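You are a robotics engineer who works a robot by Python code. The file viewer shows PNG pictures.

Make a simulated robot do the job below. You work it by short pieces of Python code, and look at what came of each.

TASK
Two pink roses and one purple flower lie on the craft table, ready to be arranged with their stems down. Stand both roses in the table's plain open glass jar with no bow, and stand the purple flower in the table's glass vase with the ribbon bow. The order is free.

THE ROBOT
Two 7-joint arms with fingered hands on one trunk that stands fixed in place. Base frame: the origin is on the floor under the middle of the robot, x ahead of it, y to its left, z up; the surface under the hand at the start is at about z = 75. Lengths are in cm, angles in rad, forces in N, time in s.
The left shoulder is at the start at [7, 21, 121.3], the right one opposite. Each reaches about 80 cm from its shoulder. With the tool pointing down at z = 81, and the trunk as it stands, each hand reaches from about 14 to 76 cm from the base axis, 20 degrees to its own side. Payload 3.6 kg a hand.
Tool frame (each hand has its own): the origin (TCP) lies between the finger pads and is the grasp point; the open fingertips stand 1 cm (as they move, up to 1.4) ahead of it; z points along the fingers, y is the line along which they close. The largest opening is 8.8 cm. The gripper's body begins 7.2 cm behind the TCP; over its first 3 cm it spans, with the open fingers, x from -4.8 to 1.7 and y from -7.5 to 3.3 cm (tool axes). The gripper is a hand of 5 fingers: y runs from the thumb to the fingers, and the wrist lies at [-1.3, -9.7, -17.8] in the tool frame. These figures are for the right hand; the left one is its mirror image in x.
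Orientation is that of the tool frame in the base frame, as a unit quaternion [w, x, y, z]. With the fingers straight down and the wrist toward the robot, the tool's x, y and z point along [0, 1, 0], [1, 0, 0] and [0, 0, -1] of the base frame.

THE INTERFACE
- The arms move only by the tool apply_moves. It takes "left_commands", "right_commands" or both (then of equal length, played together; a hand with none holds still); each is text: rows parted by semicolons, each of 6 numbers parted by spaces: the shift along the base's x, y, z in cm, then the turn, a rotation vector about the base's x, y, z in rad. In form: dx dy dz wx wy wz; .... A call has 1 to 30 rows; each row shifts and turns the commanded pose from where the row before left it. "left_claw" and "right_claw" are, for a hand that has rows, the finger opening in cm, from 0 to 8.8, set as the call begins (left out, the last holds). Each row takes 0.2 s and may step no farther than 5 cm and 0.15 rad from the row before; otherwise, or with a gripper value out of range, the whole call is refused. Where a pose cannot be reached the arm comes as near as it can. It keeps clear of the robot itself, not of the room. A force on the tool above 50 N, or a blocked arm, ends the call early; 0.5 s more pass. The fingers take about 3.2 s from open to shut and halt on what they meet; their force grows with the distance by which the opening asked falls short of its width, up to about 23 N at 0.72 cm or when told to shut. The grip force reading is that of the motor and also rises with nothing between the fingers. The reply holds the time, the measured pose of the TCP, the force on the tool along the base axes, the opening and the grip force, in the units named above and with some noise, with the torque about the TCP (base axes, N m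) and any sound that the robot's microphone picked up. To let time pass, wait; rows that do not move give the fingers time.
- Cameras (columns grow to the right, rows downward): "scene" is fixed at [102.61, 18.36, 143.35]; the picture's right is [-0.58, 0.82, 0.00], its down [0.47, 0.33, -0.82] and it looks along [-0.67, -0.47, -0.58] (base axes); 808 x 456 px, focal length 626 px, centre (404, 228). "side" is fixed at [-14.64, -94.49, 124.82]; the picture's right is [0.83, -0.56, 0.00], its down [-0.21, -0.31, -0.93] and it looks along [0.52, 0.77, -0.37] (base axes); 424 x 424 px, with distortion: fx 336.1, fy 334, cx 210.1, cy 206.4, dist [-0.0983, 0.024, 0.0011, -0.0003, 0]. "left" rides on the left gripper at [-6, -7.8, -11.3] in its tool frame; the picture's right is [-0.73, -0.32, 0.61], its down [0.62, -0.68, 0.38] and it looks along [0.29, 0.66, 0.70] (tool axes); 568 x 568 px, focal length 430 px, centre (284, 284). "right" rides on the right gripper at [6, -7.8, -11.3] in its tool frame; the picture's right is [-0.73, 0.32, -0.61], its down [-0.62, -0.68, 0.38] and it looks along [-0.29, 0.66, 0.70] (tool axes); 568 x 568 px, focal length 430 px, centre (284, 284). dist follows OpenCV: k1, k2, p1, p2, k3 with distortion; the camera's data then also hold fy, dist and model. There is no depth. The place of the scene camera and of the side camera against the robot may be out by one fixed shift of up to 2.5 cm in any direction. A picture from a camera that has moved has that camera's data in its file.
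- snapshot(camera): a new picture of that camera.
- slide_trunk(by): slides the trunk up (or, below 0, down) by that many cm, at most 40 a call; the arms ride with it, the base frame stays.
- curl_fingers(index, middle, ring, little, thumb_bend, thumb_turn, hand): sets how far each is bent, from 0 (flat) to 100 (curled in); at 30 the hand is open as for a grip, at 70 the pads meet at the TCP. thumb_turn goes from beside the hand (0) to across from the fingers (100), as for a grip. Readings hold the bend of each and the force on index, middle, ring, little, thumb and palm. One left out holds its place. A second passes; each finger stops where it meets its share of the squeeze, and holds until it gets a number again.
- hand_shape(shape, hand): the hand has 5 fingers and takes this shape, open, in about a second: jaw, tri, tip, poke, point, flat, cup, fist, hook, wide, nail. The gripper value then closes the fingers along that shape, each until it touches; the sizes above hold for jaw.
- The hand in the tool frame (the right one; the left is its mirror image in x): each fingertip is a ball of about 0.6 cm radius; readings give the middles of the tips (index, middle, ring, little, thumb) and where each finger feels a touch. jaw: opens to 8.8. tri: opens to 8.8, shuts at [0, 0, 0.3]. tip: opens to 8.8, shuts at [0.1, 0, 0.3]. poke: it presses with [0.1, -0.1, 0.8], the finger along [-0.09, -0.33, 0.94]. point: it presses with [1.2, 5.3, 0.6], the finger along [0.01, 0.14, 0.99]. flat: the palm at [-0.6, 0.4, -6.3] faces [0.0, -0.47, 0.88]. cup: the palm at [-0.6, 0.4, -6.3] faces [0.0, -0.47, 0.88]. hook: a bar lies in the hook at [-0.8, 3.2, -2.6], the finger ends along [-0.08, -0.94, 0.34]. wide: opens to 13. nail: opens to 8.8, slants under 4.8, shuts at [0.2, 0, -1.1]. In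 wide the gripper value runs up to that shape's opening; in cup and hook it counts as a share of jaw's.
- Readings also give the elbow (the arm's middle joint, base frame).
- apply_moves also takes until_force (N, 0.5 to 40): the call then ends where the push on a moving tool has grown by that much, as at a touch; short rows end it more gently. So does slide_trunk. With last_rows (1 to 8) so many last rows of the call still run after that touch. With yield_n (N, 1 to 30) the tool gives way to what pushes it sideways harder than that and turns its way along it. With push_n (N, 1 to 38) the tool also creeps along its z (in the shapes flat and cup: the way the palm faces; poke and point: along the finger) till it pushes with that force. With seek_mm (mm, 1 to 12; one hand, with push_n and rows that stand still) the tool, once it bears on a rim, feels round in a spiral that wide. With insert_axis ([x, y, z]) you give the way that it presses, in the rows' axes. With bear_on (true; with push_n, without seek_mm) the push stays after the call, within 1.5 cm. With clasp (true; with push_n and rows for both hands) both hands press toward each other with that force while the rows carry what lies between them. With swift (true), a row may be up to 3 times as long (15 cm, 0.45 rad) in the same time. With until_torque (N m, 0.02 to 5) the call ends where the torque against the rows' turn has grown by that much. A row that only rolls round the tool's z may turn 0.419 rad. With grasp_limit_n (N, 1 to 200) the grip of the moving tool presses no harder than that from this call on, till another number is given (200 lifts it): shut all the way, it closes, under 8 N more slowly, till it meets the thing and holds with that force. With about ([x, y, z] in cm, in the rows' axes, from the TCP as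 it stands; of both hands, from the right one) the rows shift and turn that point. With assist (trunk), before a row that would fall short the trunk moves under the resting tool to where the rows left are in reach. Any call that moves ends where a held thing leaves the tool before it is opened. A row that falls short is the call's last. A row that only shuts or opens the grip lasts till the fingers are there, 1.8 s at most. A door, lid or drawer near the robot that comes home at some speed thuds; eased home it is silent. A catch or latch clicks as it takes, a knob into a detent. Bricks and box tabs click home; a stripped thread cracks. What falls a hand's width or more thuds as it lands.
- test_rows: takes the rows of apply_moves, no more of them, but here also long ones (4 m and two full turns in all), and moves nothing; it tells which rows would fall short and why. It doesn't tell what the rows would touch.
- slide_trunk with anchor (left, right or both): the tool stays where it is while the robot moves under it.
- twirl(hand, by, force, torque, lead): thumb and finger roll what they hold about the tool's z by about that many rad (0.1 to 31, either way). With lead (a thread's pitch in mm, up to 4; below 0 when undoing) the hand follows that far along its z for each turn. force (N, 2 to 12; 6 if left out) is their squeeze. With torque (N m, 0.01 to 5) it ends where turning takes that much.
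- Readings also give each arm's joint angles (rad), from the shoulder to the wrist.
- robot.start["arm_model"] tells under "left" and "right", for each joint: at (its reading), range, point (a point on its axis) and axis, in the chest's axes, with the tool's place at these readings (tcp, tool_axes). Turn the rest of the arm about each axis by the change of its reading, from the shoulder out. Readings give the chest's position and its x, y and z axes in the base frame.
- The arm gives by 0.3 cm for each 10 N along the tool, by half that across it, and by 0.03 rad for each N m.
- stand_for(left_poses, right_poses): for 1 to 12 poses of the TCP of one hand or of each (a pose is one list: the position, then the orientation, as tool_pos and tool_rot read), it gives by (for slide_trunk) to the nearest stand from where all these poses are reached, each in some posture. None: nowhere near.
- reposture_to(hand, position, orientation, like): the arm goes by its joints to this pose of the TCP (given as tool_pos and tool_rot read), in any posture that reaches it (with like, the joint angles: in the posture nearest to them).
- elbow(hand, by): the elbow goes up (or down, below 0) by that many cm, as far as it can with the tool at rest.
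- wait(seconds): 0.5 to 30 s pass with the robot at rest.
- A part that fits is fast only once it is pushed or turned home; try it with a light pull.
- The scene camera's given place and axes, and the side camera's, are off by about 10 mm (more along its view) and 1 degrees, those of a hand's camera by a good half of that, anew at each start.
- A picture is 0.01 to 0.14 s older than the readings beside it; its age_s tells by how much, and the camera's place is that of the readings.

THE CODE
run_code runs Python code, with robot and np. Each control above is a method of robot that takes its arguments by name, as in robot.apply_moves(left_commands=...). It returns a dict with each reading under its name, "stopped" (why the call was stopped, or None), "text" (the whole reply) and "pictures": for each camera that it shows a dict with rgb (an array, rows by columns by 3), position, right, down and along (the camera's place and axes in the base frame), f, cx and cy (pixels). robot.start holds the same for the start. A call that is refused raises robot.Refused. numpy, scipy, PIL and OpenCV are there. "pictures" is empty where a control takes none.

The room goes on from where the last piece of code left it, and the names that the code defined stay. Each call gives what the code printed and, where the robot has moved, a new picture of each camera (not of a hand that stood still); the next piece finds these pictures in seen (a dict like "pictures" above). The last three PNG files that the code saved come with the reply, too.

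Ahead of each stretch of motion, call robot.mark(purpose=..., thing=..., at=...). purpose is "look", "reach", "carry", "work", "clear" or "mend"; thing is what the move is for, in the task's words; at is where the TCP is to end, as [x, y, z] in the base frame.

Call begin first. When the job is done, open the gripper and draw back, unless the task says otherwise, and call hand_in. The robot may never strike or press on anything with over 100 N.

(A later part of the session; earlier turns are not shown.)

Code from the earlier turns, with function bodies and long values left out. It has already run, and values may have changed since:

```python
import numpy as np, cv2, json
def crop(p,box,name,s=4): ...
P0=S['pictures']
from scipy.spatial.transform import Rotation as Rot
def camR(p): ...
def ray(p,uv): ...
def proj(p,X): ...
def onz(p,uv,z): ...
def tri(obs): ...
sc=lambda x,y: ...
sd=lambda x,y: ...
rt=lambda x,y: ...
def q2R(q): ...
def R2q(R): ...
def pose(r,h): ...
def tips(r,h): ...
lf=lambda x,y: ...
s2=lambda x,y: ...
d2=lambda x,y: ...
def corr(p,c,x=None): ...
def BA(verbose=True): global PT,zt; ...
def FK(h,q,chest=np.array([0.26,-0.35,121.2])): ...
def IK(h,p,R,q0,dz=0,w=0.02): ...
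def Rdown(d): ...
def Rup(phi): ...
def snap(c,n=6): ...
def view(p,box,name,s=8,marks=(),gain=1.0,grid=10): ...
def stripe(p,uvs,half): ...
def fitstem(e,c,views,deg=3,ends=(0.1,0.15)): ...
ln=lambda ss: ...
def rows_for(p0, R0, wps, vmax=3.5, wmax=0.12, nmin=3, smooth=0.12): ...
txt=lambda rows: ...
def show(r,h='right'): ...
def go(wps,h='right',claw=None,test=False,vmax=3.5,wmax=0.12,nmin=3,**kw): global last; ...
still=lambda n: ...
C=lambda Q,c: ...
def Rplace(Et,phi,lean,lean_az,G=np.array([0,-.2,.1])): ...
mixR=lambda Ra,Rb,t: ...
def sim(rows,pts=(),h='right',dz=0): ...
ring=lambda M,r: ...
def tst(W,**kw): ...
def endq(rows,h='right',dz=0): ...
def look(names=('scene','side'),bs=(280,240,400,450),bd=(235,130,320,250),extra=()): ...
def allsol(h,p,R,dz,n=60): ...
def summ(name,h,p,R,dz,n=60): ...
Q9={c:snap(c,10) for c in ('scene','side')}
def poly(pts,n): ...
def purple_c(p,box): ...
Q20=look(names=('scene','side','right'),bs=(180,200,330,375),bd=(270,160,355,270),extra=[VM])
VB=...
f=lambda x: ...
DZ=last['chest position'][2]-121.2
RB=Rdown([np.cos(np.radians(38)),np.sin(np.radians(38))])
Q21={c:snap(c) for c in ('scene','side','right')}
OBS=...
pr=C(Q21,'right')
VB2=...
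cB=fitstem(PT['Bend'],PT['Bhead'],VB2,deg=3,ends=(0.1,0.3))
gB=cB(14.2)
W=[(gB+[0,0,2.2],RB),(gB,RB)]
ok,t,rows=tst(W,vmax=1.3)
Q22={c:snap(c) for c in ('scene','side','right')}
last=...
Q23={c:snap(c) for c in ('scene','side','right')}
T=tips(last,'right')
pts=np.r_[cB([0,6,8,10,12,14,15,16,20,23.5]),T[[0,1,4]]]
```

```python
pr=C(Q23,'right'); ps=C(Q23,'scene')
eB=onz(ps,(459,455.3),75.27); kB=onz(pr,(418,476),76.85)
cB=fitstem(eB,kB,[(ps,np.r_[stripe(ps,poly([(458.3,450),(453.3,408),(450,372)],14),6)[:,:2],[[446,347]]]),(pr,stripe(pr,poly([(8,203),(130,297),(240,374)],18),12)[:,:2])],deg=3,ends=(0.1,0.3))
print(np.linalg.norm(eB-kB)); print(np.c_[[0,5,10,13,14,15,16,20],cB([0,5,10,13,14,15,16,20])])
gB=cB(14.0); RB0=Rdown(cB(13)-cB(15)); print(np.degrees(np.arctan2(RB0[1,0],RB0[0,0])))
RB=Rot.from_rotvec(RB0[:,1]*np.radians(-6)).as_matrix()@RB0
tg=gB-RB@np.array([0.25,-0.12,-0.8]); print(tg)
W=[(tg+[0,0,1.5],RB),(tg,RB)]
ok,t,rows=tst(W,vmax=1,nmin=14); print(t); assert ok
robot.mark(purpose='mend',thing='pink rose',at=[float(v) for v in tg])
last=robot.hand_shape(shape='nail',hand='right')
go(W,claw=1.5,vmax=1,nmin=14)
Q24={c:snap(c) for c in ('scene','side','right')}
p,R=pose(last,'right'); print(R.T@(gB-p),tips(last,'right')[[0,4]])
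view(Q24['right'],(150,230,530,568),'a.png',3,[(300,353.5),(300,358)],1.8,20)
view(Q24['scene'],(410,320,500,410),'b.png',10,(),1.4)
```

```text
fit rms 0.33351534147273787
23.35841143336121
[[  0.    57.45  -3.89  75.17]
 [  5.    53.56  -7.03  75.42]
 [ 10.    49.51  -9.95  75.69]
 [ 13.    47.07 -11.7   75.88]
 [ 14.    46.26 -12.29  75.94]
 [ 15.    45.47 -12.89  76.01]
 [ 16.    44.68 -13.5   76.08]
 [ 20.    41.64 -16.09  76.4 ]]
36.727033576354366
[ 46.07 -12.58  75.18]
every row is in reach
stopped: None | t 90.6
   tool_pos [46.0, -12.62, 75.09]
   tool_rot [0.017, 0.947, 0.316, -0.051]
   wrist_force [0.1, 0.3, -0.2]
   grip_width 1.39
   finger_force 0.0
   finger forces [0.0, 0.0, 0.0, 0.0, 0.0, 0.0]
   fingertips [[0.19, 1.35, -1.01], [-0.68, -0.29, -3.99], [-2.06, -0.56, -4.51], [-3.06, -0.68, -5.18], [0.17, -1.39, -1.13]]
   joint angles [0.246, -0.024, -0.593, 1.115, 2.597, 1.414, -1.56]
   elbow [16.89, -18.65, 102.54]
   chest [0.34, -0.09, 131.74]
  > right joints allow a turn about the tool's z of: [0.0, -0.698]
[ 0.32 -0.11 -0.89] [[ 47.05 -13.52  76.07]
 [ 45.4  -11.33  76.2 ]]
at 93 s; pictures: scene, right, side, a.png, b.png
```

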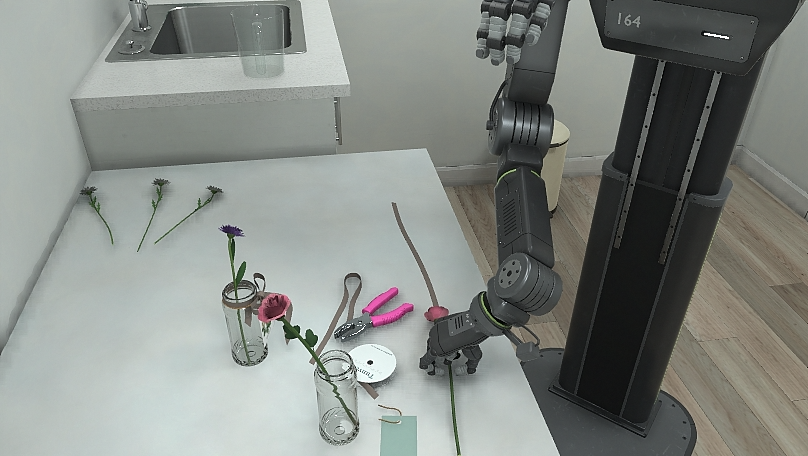

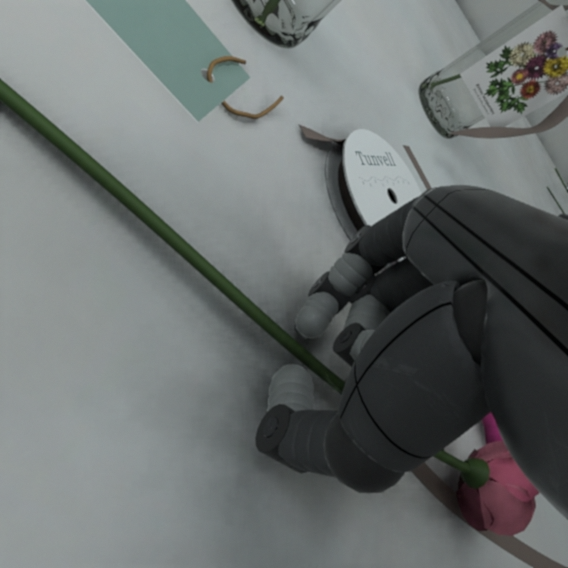

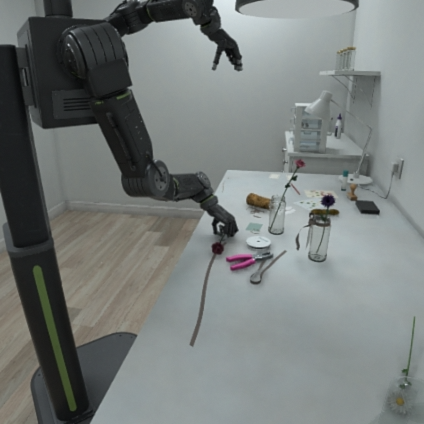

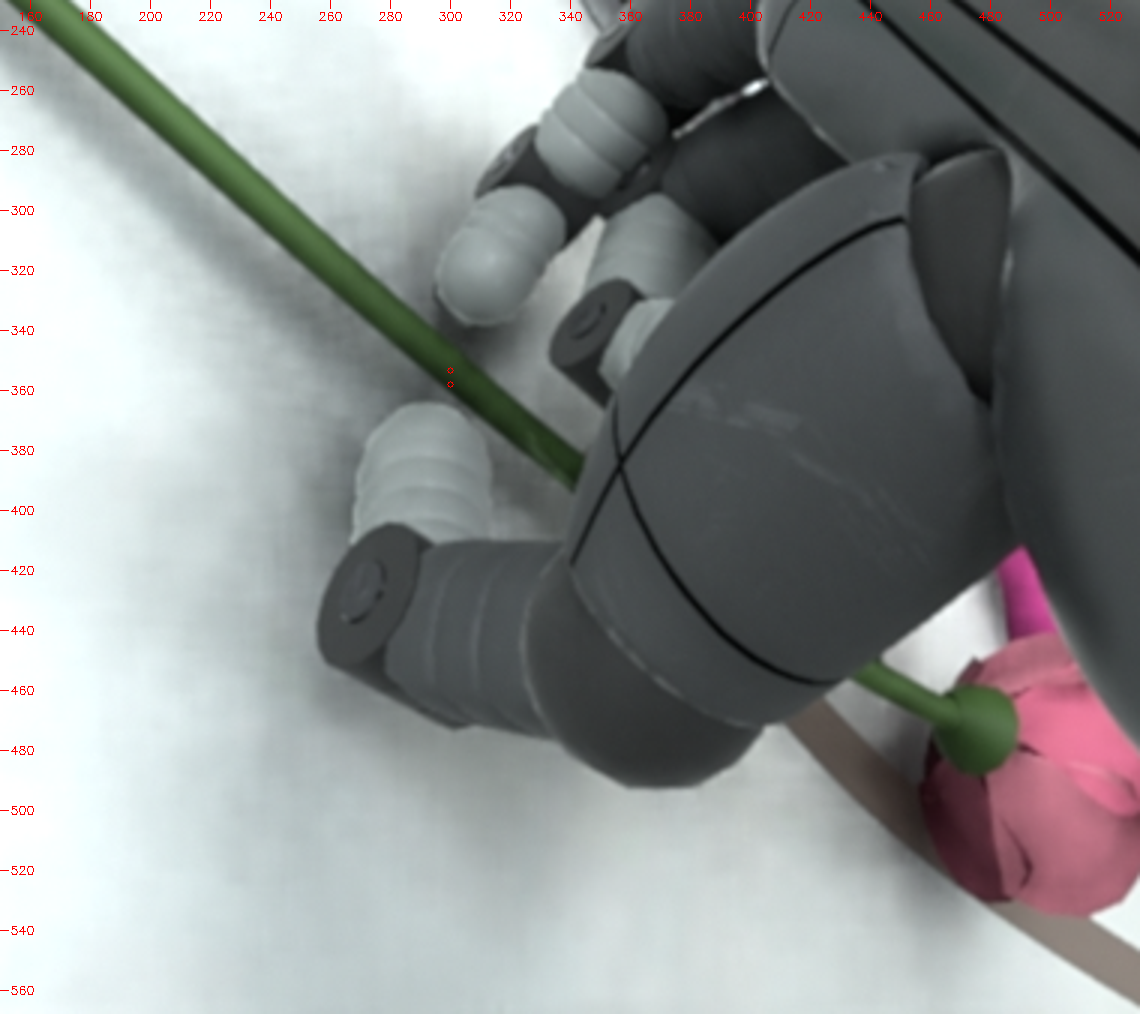

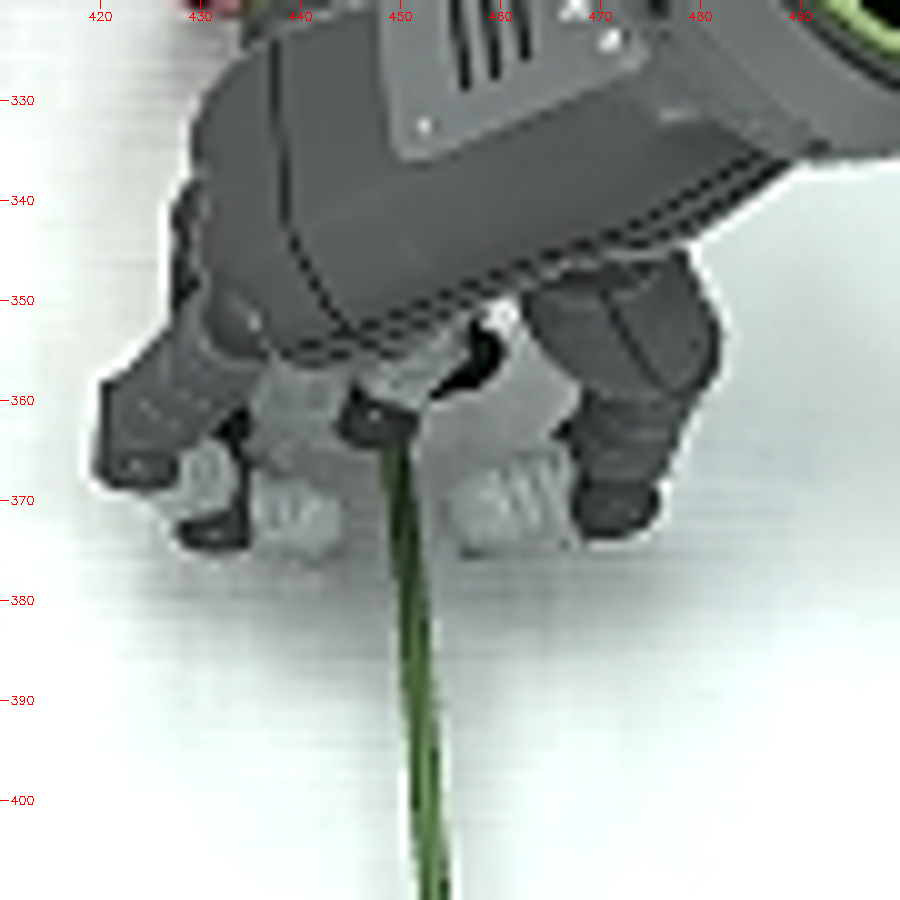

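```python
last=robot.apply_moves(right_commands='0 0 0.2 0 0 0'); print(last['stopped'],last['right_tool_pos'])
s_=snap('right',3); w=stripe(s_,poly([(262,323),(280,339),(298,355)],3),12); print(w)
v300=np.polyval(np.polyfit(w[:,0],w[:,1],1),300); print(v300)
if 354<v300<360:
    last=robot.apply_moves(right_commands=still(8),right_claw=0,grasp_limit_n=16); show(last)
Q25={c:snap(c) for c in ('scene','side','right')}
view(Q25['right'],(0,0,568,568),'a.png',2.2,(),1.8,20)
view(Q25['scene'],(390,290,520,456),'b.png',8,(),1.3)
```

```text
None [46.03, -12.52, 75.22]
[[260.34 324.87  13.5 ]
 [278.67 340.49  13.  ]
 [296.75 356.4   12.25]]
359.1285772451986
stopped: None | t 99.8
   tool_pos [46.04, -12.51, 75.25]
   tool_rot [0.017, 0.947, 0.316, -0.05]
   wrist_force [-1.2, -0.1, 1.4]
   grip_width 0.0
   finger_force 16.0
   finger forces [17.9, 0.1, 0.0, 0.0, 15.3, 0.0]
   fingertips [[0.3, 0.33, -1.07], [-0.74, -0.2, -4.85], [-2.12, -0.38, -5.37], [-3.04, -0.49, -5.8], [0.19, -0.66, -1.2]]
   joint angles [0.244, -0.021, -0.592, 1.127, 2.601, 1.419, -1.566]
   elbow [16.71, -18.62, 102.34]
   chest [0.33, -0.08, 131.74]
  > right_touch: [[0.18, 0.04, -0.8], -, -, -, [0.14, -0.26, -0.89]]
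  > right joints allow a turn about the tool's z of: [0.0, -0.698]
at 102 s; pictures: scene, right, side, a.png, b.png
```

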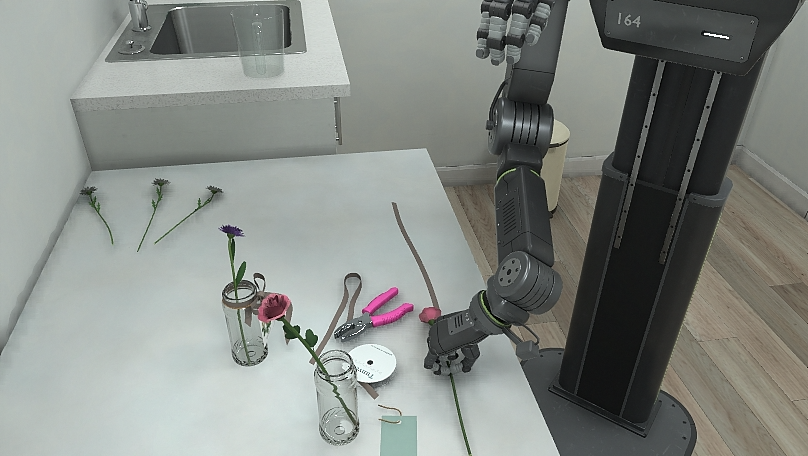

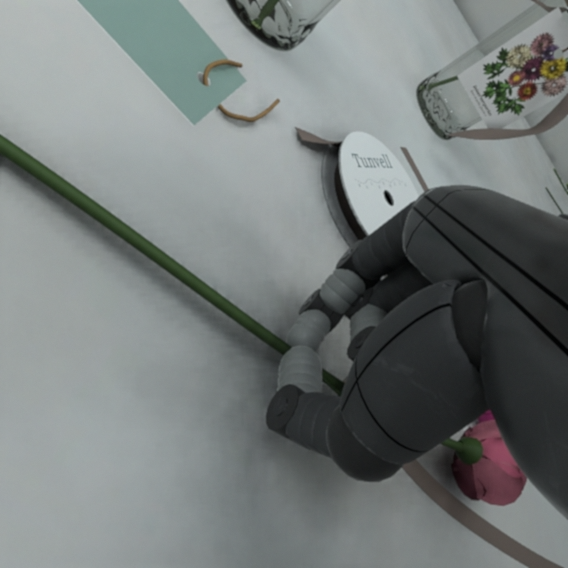

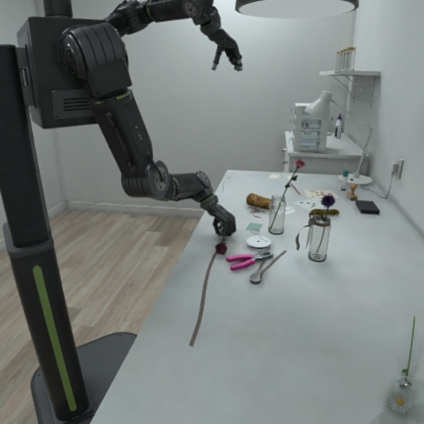

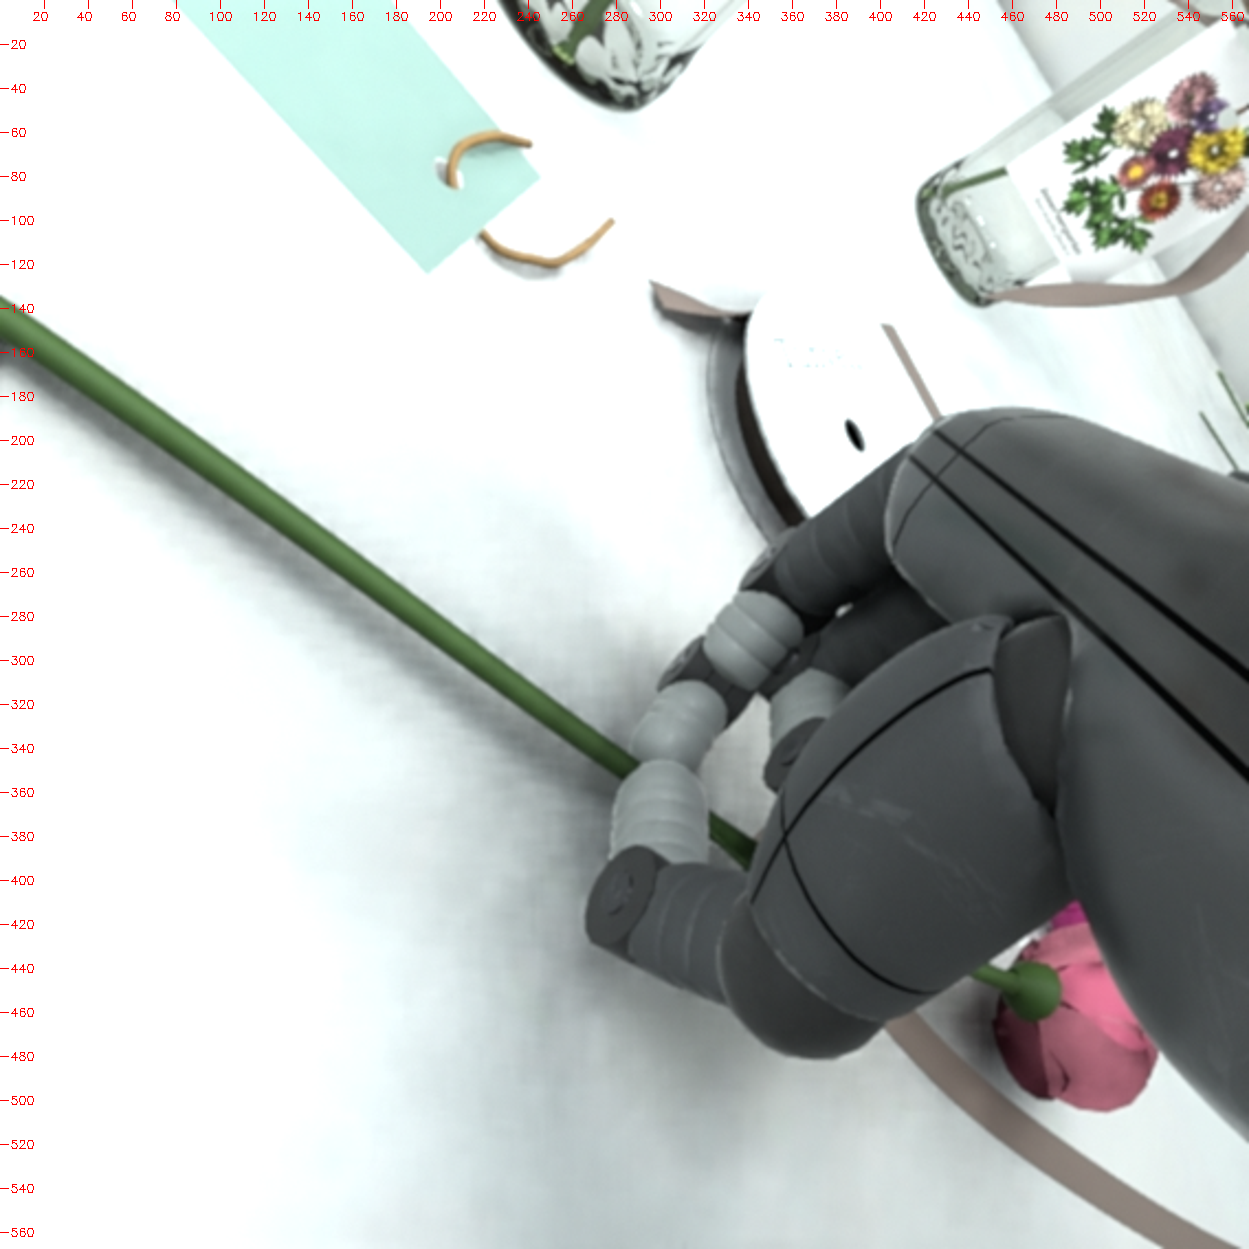

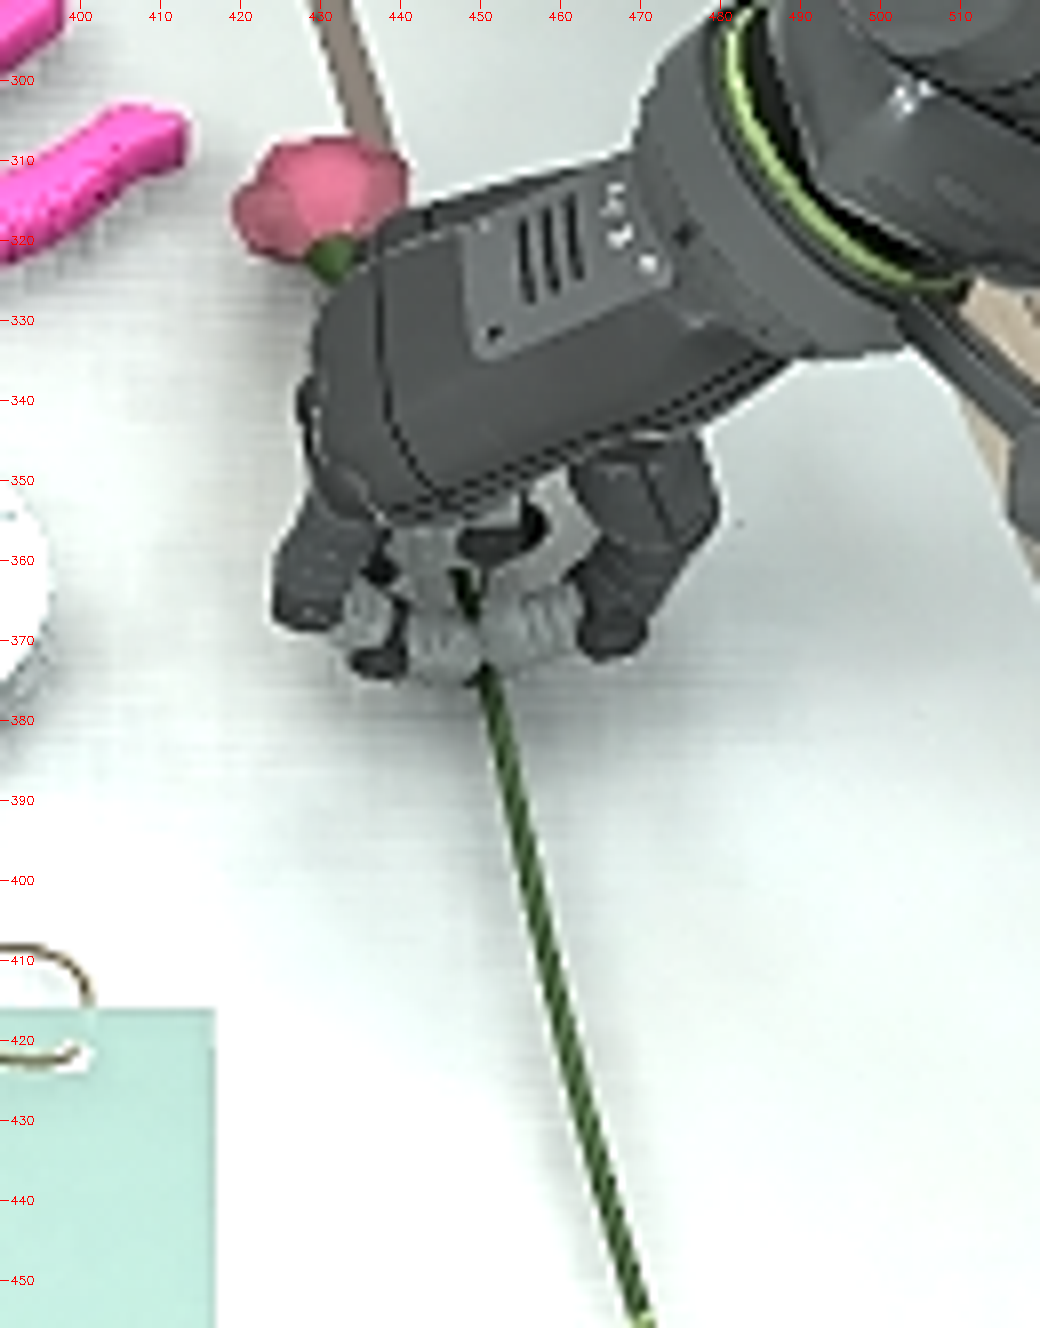

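```python
JM=PT['jmouth'].copy(); print(JM,PT['jbase'])
Ae,er=tri([(C(Q21,'right'),(180,99)),(C(Q23,'right'),(219,91)),(C(Q21,'scene'),(356.3,425.3))]); print('A end',Ae-JM,er)
Ak=tri([(C(Q21,'scene'),(282.3,319)),(C(Q21,'side'),(297.7,168))])[0]
cA2=fitstem(Ae,Ak,[(C(Q21,'scene'),np.array([(347,409),(326,373),(318,361),(306,344.5)])),(C(Q21,'side'),np.array([(283,196),(290.5,181.5),(272.5,224)])),(C(Q21,'right'),np.array([(233,2),(207,50)]))],deg=2,ends=(.15,.15))
print(cA2([0,3,6,9,13,15,18])-[JM[0],JM[1],0])
p,R=pose(last,'right'); GP=np.array([0.17,-0.11,-0.83])
Et=R.T@(onz(C(Q25,'scene'),(470.5,455.5),75.27)-p); Kt=R.T@(onz(C(Q25,'scene'),(430,315.5),77.15)-p); print(Et,Kt)
RJ=Rplace(Et,-31,6,-10,GP); tv=np.array([np.cos(np.radians(-31)),np.sin(np.radians(-31)),0]); nv=np.array([-tv[1],tv[0],0])
pJ=JM-0.4*tv+0.8*nv+[0,0,2.5]-RJ@Et
W=[(p+[0.2,-0.3,3.5],Rot.from_rotvec([0,0,0.14]).as_matrix()@R),(p+[3,-3,19],mixR(R,RJ,.65)),(pJ+[-5,1,0.7],mixR(R,RJ,.95)),(pJ,RJ)]
ok,t,rows=tst(W,vmax=3,wmax=0.11); print(len(rows),t,endq(rows,dz=DZ))
ok1,t,rows=tst(W[:1],vmax=1.2); print(t)
if ok and ok1:
    robot.mark(purpose='carry',thing='pink rose',at=[float(v) for v in pJ-[0,0,14.6]])
    go(W[:1],vmax=1.2)
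```

```text
[ 63.38 -19.32  88.04] [ 63.49 -19.35  75.18]
A end [ -1.78   1.34 -12.67] [0.04 0.07 0.11]
fit rms 0.41679432104526243
[[-1.7   1.26 75.33]
 [-1.07  0.94 78.26]
 [-0.37  0.57 81.17]
 [ 0.39  0.15 84.04]
 [ 1.51 -0.49 87.83]
 [ 2.1  -0.84 89.71]
 [ 3.06 -1.42 92.49]]
[14.3  -1.45 -1.54] [-10.81   2.28  -0.76]
24 every row is in reach (array([ 0.98,  0.7 , -1.56,  1.58,  2.39,  0.92, -2.62]), np.float64(0.0), array([ 28.03, -38.77, 117.66]))
every row is in reach
stopped: None | t 107.6
   tool_pos [46.31, -12.99, 78.74]
   tool_rot [0.021, 0.923, 0.381, -0.048]
   wrist_force [-0.2, -0.4, -0.4]
   grip_width 0.0
   finger_force 15.9
   finger forces [15.5, 0.1, 0.0, 0.1, 13.9, 0.0]
   fingertips [[0.3, 0.33, -1.07], [-0.72, -0.26, -5.01], [-2.19, -0.32, -5.45], [-3.06, -0.39, -5.94], [0.41, -0.72, -1.21]]
   joint angles [0.154, -0.019, -0.499, 1.346, 2.541, 1.412, -1.815]
   elbow [14.14, -18.95, 101.99]
   chest [0.34, -0.09, 131.73]
  > right_touch: [[0.22, 0.0, -0.86], -, -, -, [0.25, -0.27, -0.78]]
  > right joints allow a turn about the tool's z of: [0.0, -0.698]
at 108 s; pictures: scene, right, side
```

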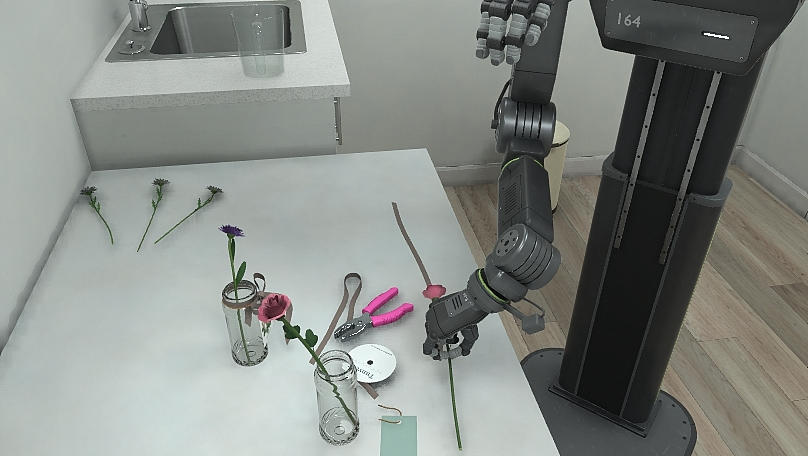

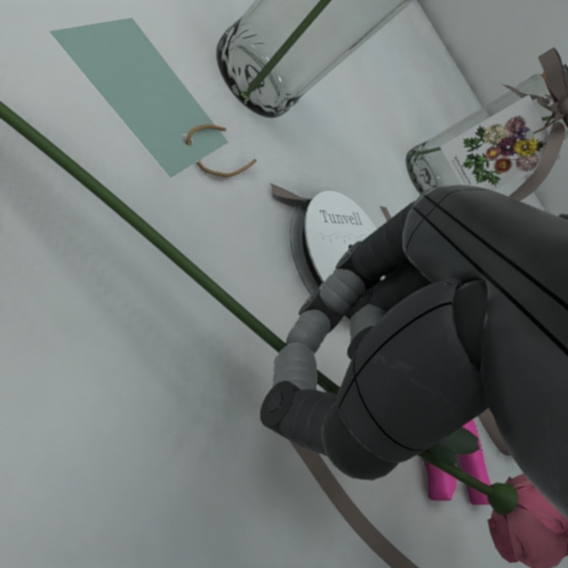

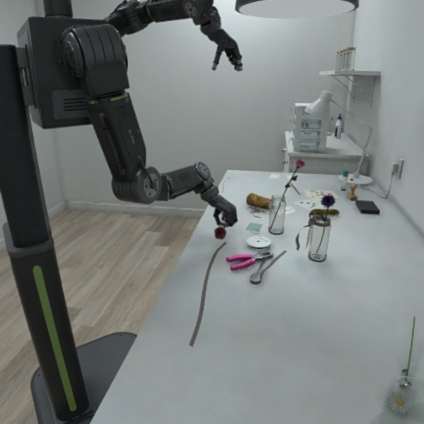

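```python
Q26={c:snap(c,4) for c in ('scene','side','right')}
p,R=pose(last,'right'); g=p+R@GP
ts=np.linspace(60,110,5001)
o,v=ray(C(Q26,'scene'),(460.7,450.3)); X=o+np.outer(ts,v); dd=np.linalg.norm(X-g,axis=1)
i=np.argmin(abs(dd[:np.argmin(dd)]-14.15)); Et=R.T@(X[i]-p); print(X[i],Et,proj(C(Q26,'right'),g+(X[i]-g)*0.7))
H=tri([(C(Q26,'side'),(220.3,233)),(C(Q26,'scene'),(434.3,292))]); Kt=R.T@(H[0]-p); print(H,Kt)
RJ=Rplace(Et,-31,6,-10,GP); pJ=JM-0.4*tv+0.9*nv+[0,0,2.5]-RJ@Et
W=[(p+[2.5,-2.7,15.5],mixR(R,RJ,.63)),(pJ+[-5,1,0.7],mixR(R,RJ,.95)),(pJ,RJ)]
ok,t,rows=tst(W,vmax=3,wmax=0.1); print(len(rows),t)
print(tst(W+[(pJ-[0,0,14.6],RJ)],vmax=3,wmax=0.1)[1])
pp,RR=p.copy(),R.copy(); mn=99
for r in rows:
    pp=pp+r[:3]; RR=Rot.from_rotvec(r[3:]).as_matrix()@RR; e_=pp+RR@Et; print(np.round(e_,1).tolist(),end=' ')
    if e_[2]<89.3: mn=min(mn,np.linalg.norm((e_-JM)[:2]))
    if e_[2]<76.8: mn=0
print(mn)
if ok and mn>4.5:
    robot.mark(purpose='carry',thing='pink rose',at=[float(v) for v in pJ-[0,0,14.6]])
    go(W,vmax=3,wmax=0.1)
Q27=look(names=('scene','side','right'),bs=(260,150,400,390),bd=(235,100,320,240),extra=[JM])
```

```text
[56.87 -4.11 75.48] [14.02  1.15  1.81] [ 55.17 177.28]
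(array([ 38.69, -20.32,  82.16]), array([0.07, 0.07])) [-10.87  -0.17  -2.3 ]
25 right hand would fall short: row 23 (row 23: joint 5, 7 at its end (1 is at the shoulder); short by 2.6 cm and 0.07 rad; another posture of the arm reaches the last pose; with assist the robot looks for a place from which the rows are in reach)
right hand would fall short: row 22 (row 22: joint 5, 7 at its end (1 is at the shoulder); short by 1.4 cm and 0.035 rad; another posture of the arm reaches the last pose; with assist the robot looks for a place from which the rows are in reach)
[56.7, -4.0, 75.7] [56.4, -3.8, 76.0] [55.8, -3.5, 76.6] [55.3, -3.3, 77.1] [54.7, -3.2, 77.6] [54.1, -3.2, 78.0] [53.5, -3.3, 78.5] [52.9, -3.5, 79.0] [52.3, -3.8, 79.4] [51.7, -4.2, 79.9] [51.1, -4.7, 80.4] [50.6, -5.3, 80.9] [50.0, -6.0, 81.4] [49.6, -6.8, 81.9] [49.5, -7.6, 82.6] [50.2, -8.6, 83.6] [51.3, -9.7, 84.7] [52.6, -10.9, 85.8] [53.9, -12.1, 87.0] [55.3, -13.3, 88.3] [56.7, -14.6, 89.6] [58.4, -15.9, 90.7] [60.7, -17.1, 90.9] [62.6, -17.9, 90.7] [63.5, -18.3, 90.5] 0
[[ 56.87  -4.11  75.48]
 [ 38.69 -20.32  82.16]
 [ 63.38 -19.32  88.04]]
at 115 s; pictures: scene, side, a.png, b.png
```

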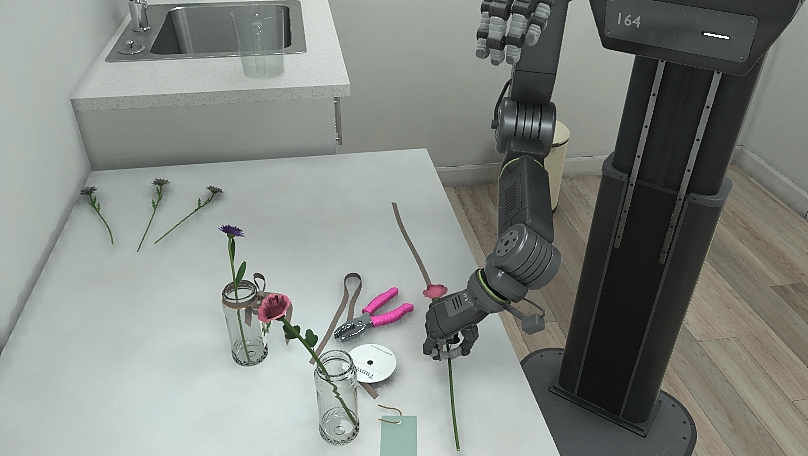

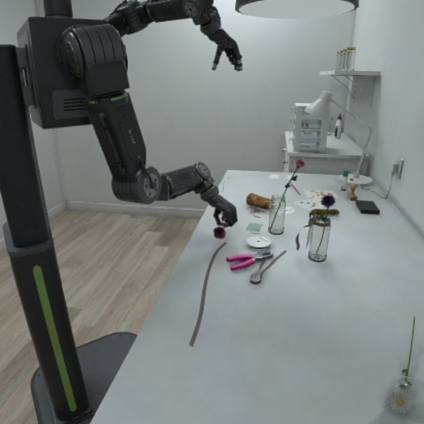

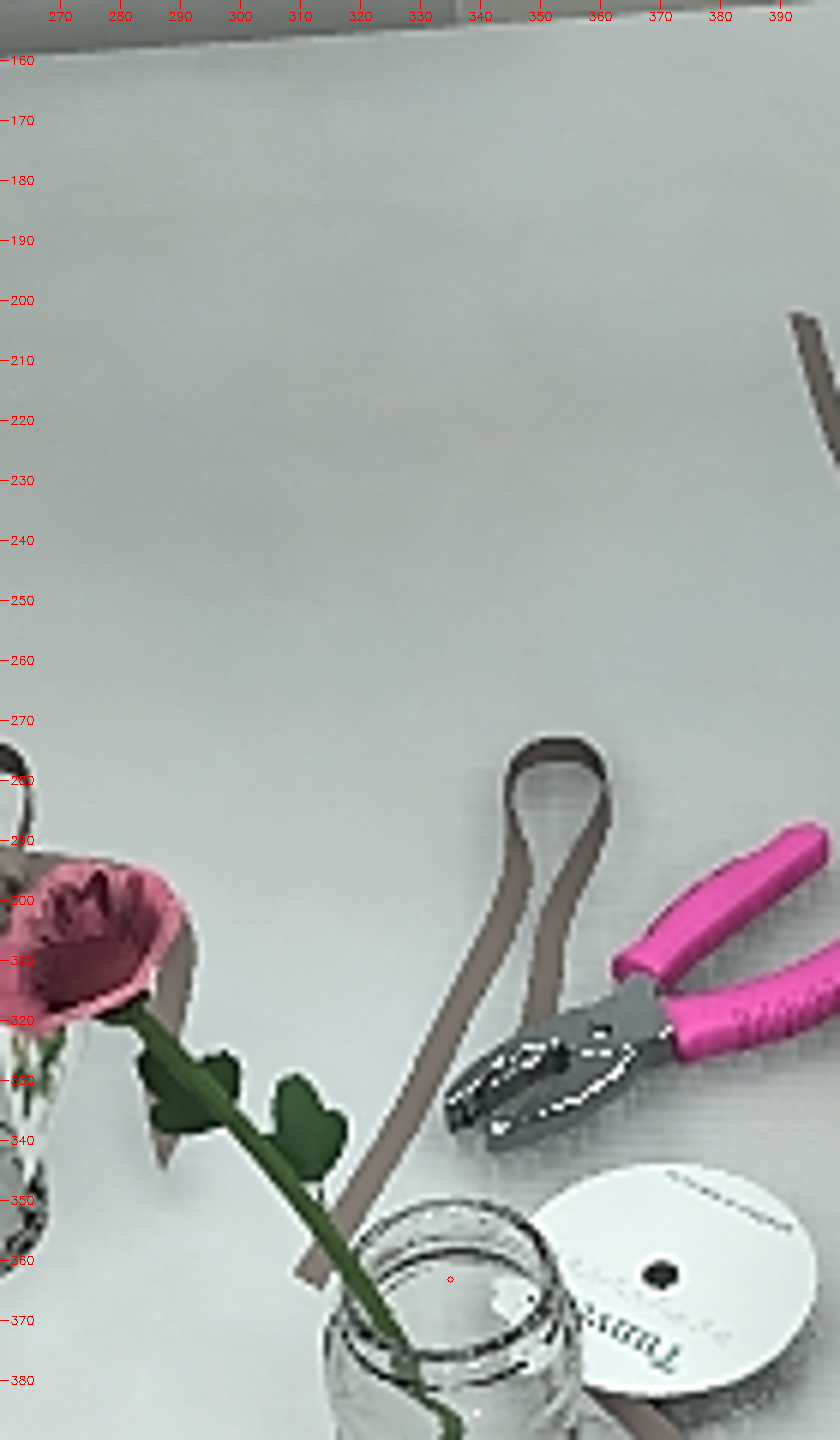

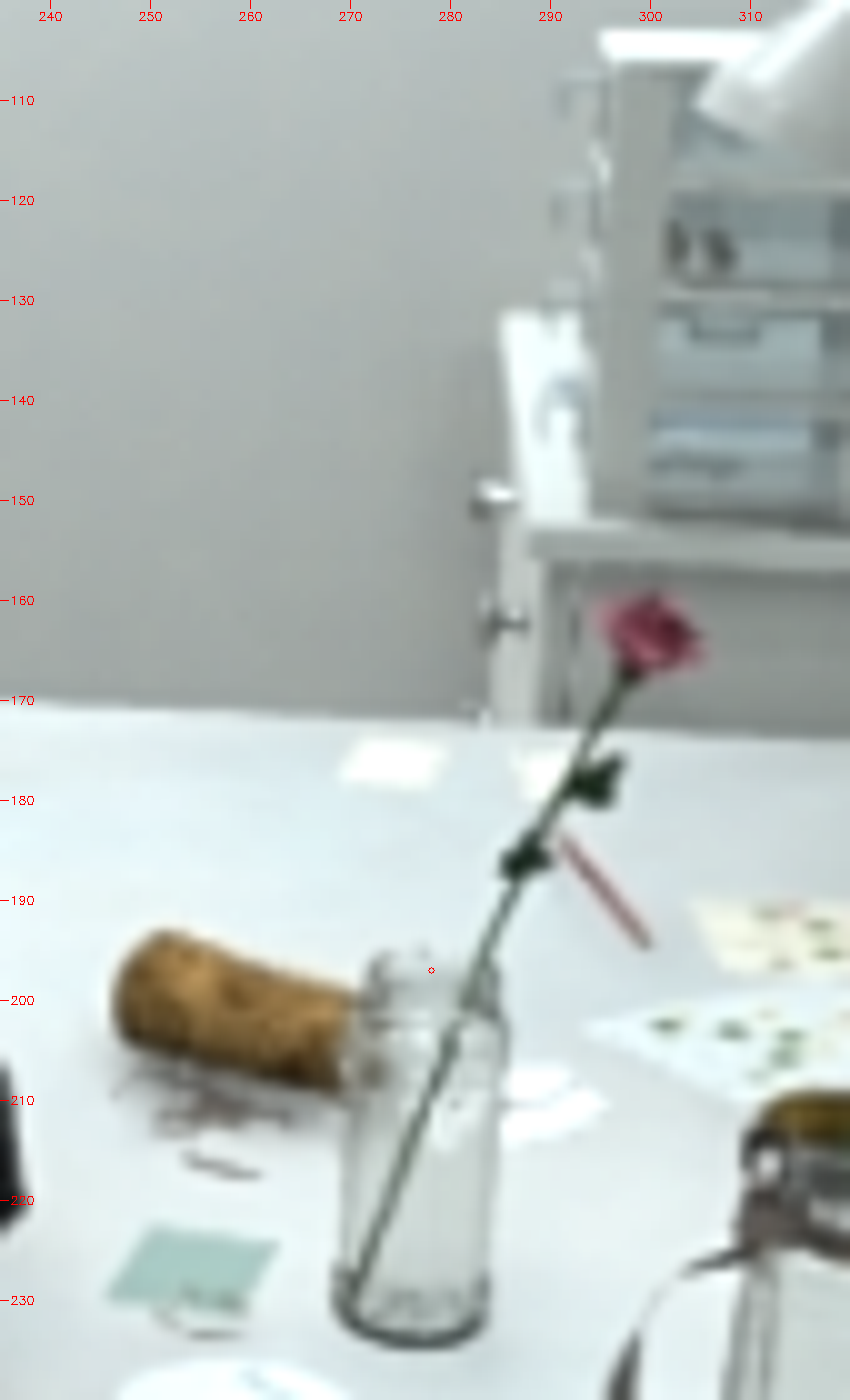

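```python
view(Q27['right'],(0,0,568,568),'a.png',2.2,(),1.8,20)
view(Q27['scene'],(400,270,520,456),'b.png',7,(),1.3)
for phi in (-31,-20,-10):
  for ex in (0,3):
    RJ=Rplace(Et+[0,0,ex],phi,6,0,GP); pJ=JM-0.4*tv+0.9*nv+[0,0,2.5]-RJ@(Et+[0,0,ex])
    W=[(p+[1,-1.3,7],mixR(R,RJ,.2)),(p+[4,-3.5,19],mixR(R,RJ,.65)),(pJ+[-5,1,0.7],mixR(R,RJ,.93)),(pJ,RJ)]
    ok,t,rows=tst(W,vmax=3,wmax=0.11); print(phi,ex,len(rows),t[:110],'|',tst(W+[(pJ-[0,0,14.6],RJ)],vmax=3.5,wmax=0.12)[1][:60])
```

```text
-31 0 22 right hand would fall short: row 20 (row 20: joint 5, 7 at its end (1 is at the shoulder); short by 2.6 cm and | right hand would fall short: row 19 (row 19: joint 5, 7 at i
-31 3 22 right hand would fall short: row 17, 18, 19, 20, 21 (row 17: joint 5, 7 at its end (1 is at the shoulder); sho | right hand would fall short: row 15, 16, 17, 18 (row 15: joi
-20 0 24 right hand would fall short: row 22 (row 22: joint 5, 7 at its end (1 is at the shoulder); short by 1.4 cm and | every row is in reach
-20 3 23 right hand would fall short: row 17, 18, 19, 20, 21, 22 (row 17: joint 5, 7 at its end (1 is at the shoulder); | right hand would fall short: row 15, 16, 17, 18, 19 (row 15:
-10 0 25 every row is in reach | every row is in reach
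-10 3 24 right hand would fall short: row 17, 18, 19, 20, 21 (row 17: joint 5, 7 at its end (1 is at the shoulder); sho | right hand would fall short: row 16, 17, 18, 19, 20 (row 16:
at 119 s; pictures: scene, side, a.png, b.png
```

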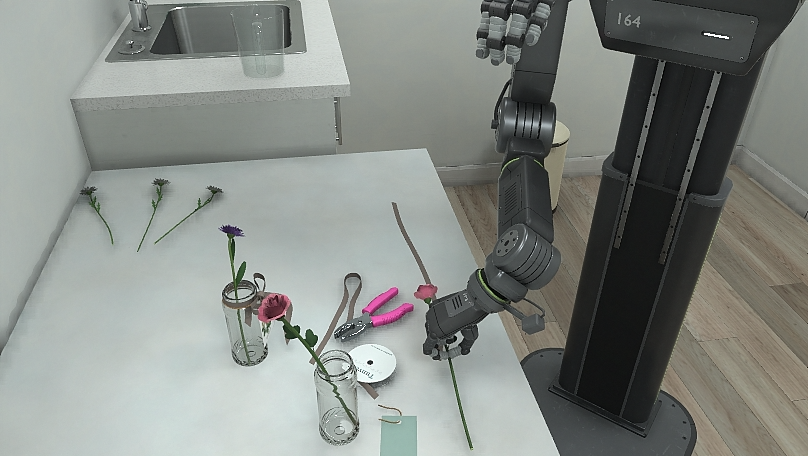

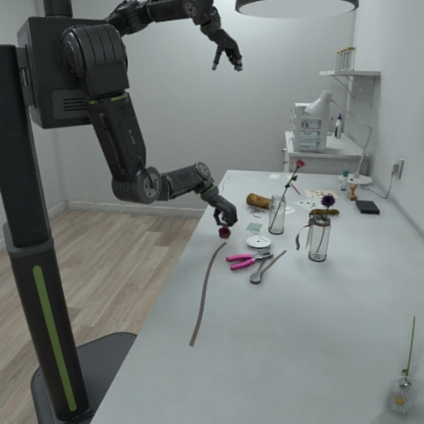

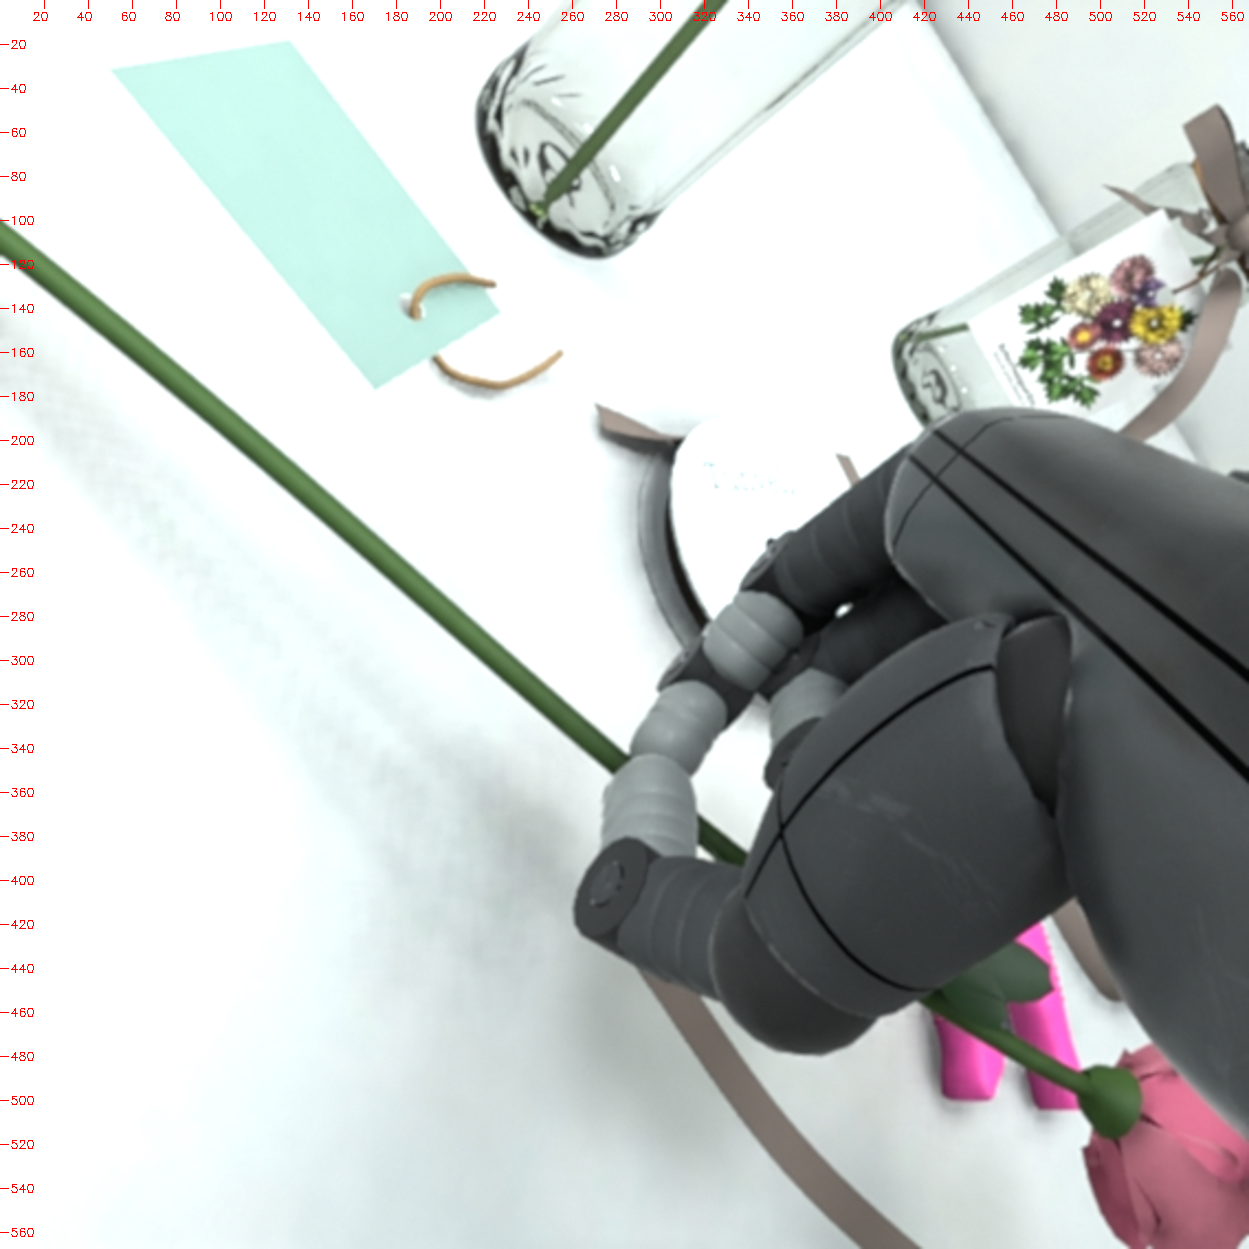

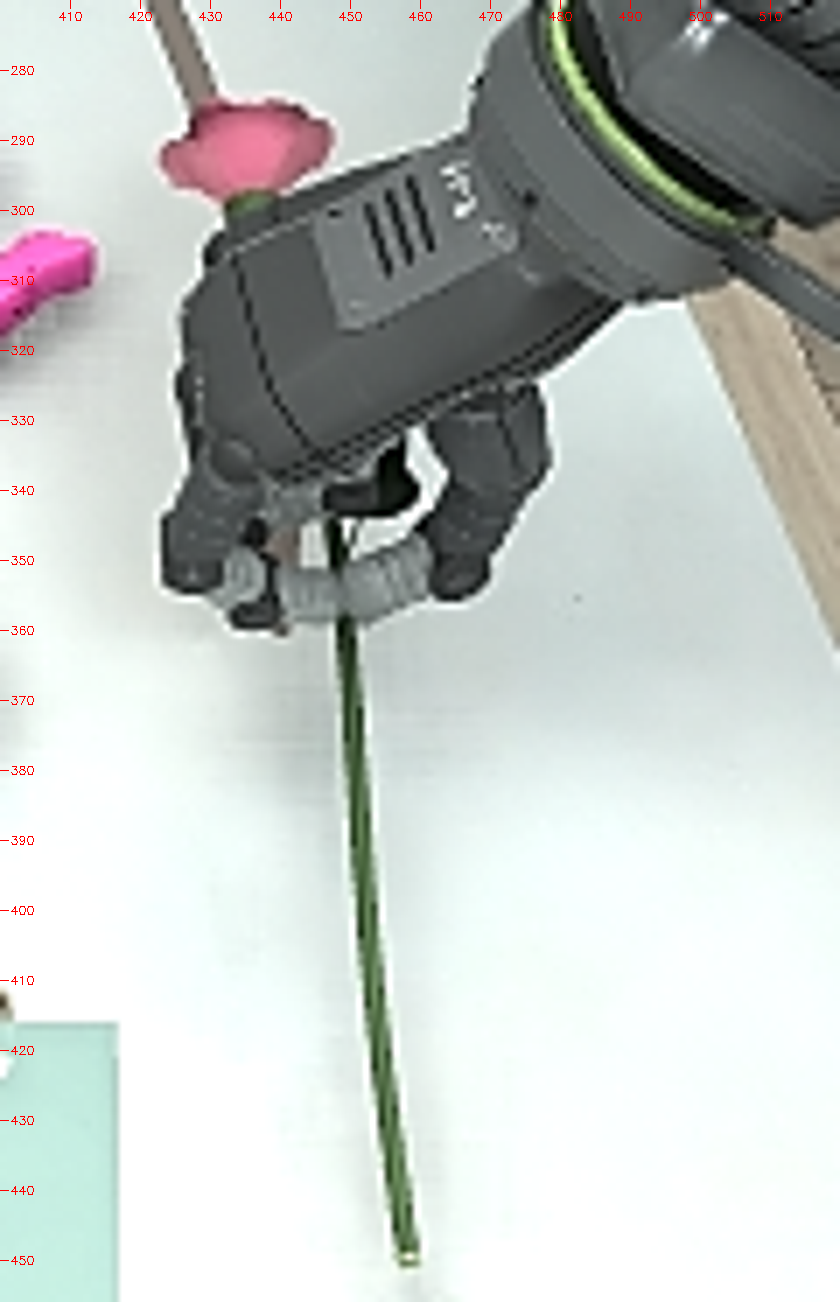

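```python
def gripstate():
    s_=snap('right',1); g=s_['rgb']; m=(g[...,1]-g[...,2]>14)&(g[...,1]<110)
    out=[]
    for u in (5,140,270):
        vs=np.nonzero(m[60:380,u])[0]+60; out.append(round(float(np.median(vs)),1) if len(vs) else None)
    return out
for k in range(4):
    last=robot.wait(seconds=0.5)
    print(last['clock'],gripstate(),last['right_finger_force'],last['right_finger forces'],last.get('right_touch'),last['right_fingertips'][0],last['right_fingertips'][4])
Q28={c:snap(c,1) for c in ('scene','side','right')}
view(Q28['right'],(0,0,568,568),'a.png',2.2,(),1.8,20)
view(Q28['scene'],(400,270,520,456),'b.png',7,(),1.3)
```

```text
123.0 [164.5, 253.0, 337.0] 16.3 [20.8, 0.1, 0.0, 0.0, 18.0, 0.0] [[0.16, -0.04, -0.72], None, None, None, [0.25, -0.33, -0.72]] [0.37, 0.39, -1.02] [0.24, -0.74, -1.22]
123.8 [164.0, 252.5, 337.0] 15.1 [20.8, 0.0, 0.0, 0.0, 18.0, 0.1] [[0.2, 0.05, -0.72], None, None, None, [0.24, -0.32, -0.69]] [0.37, 0.39, -1.02] [0.24, -0.74, -1.22]
124.5 [164.5, 253.0, 337.0] 16.0 [20.8, 0.1, 0.0, 0.0, 18.0, 0.1] [[0.25, 0.01, -0.69], None, None, None, [0.27, -0.33, -0.72]] [0.37, 0.39, -1.02] [0.24, -0.74, -1.22]
125.2 [164.5, 252.5, 337.5] 16.2 [20.8, 0.0, 0.1, 0.0, 18.1, 0.0] [[0.18, -0.01, -0.7], None, None, None, [0.26, -0.29, -0.66]] [0.37, 0.39, -1.02] [0.24, -0.74, -1.22]
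at 126 s; pictures: scene, side, a.png, b.png
```

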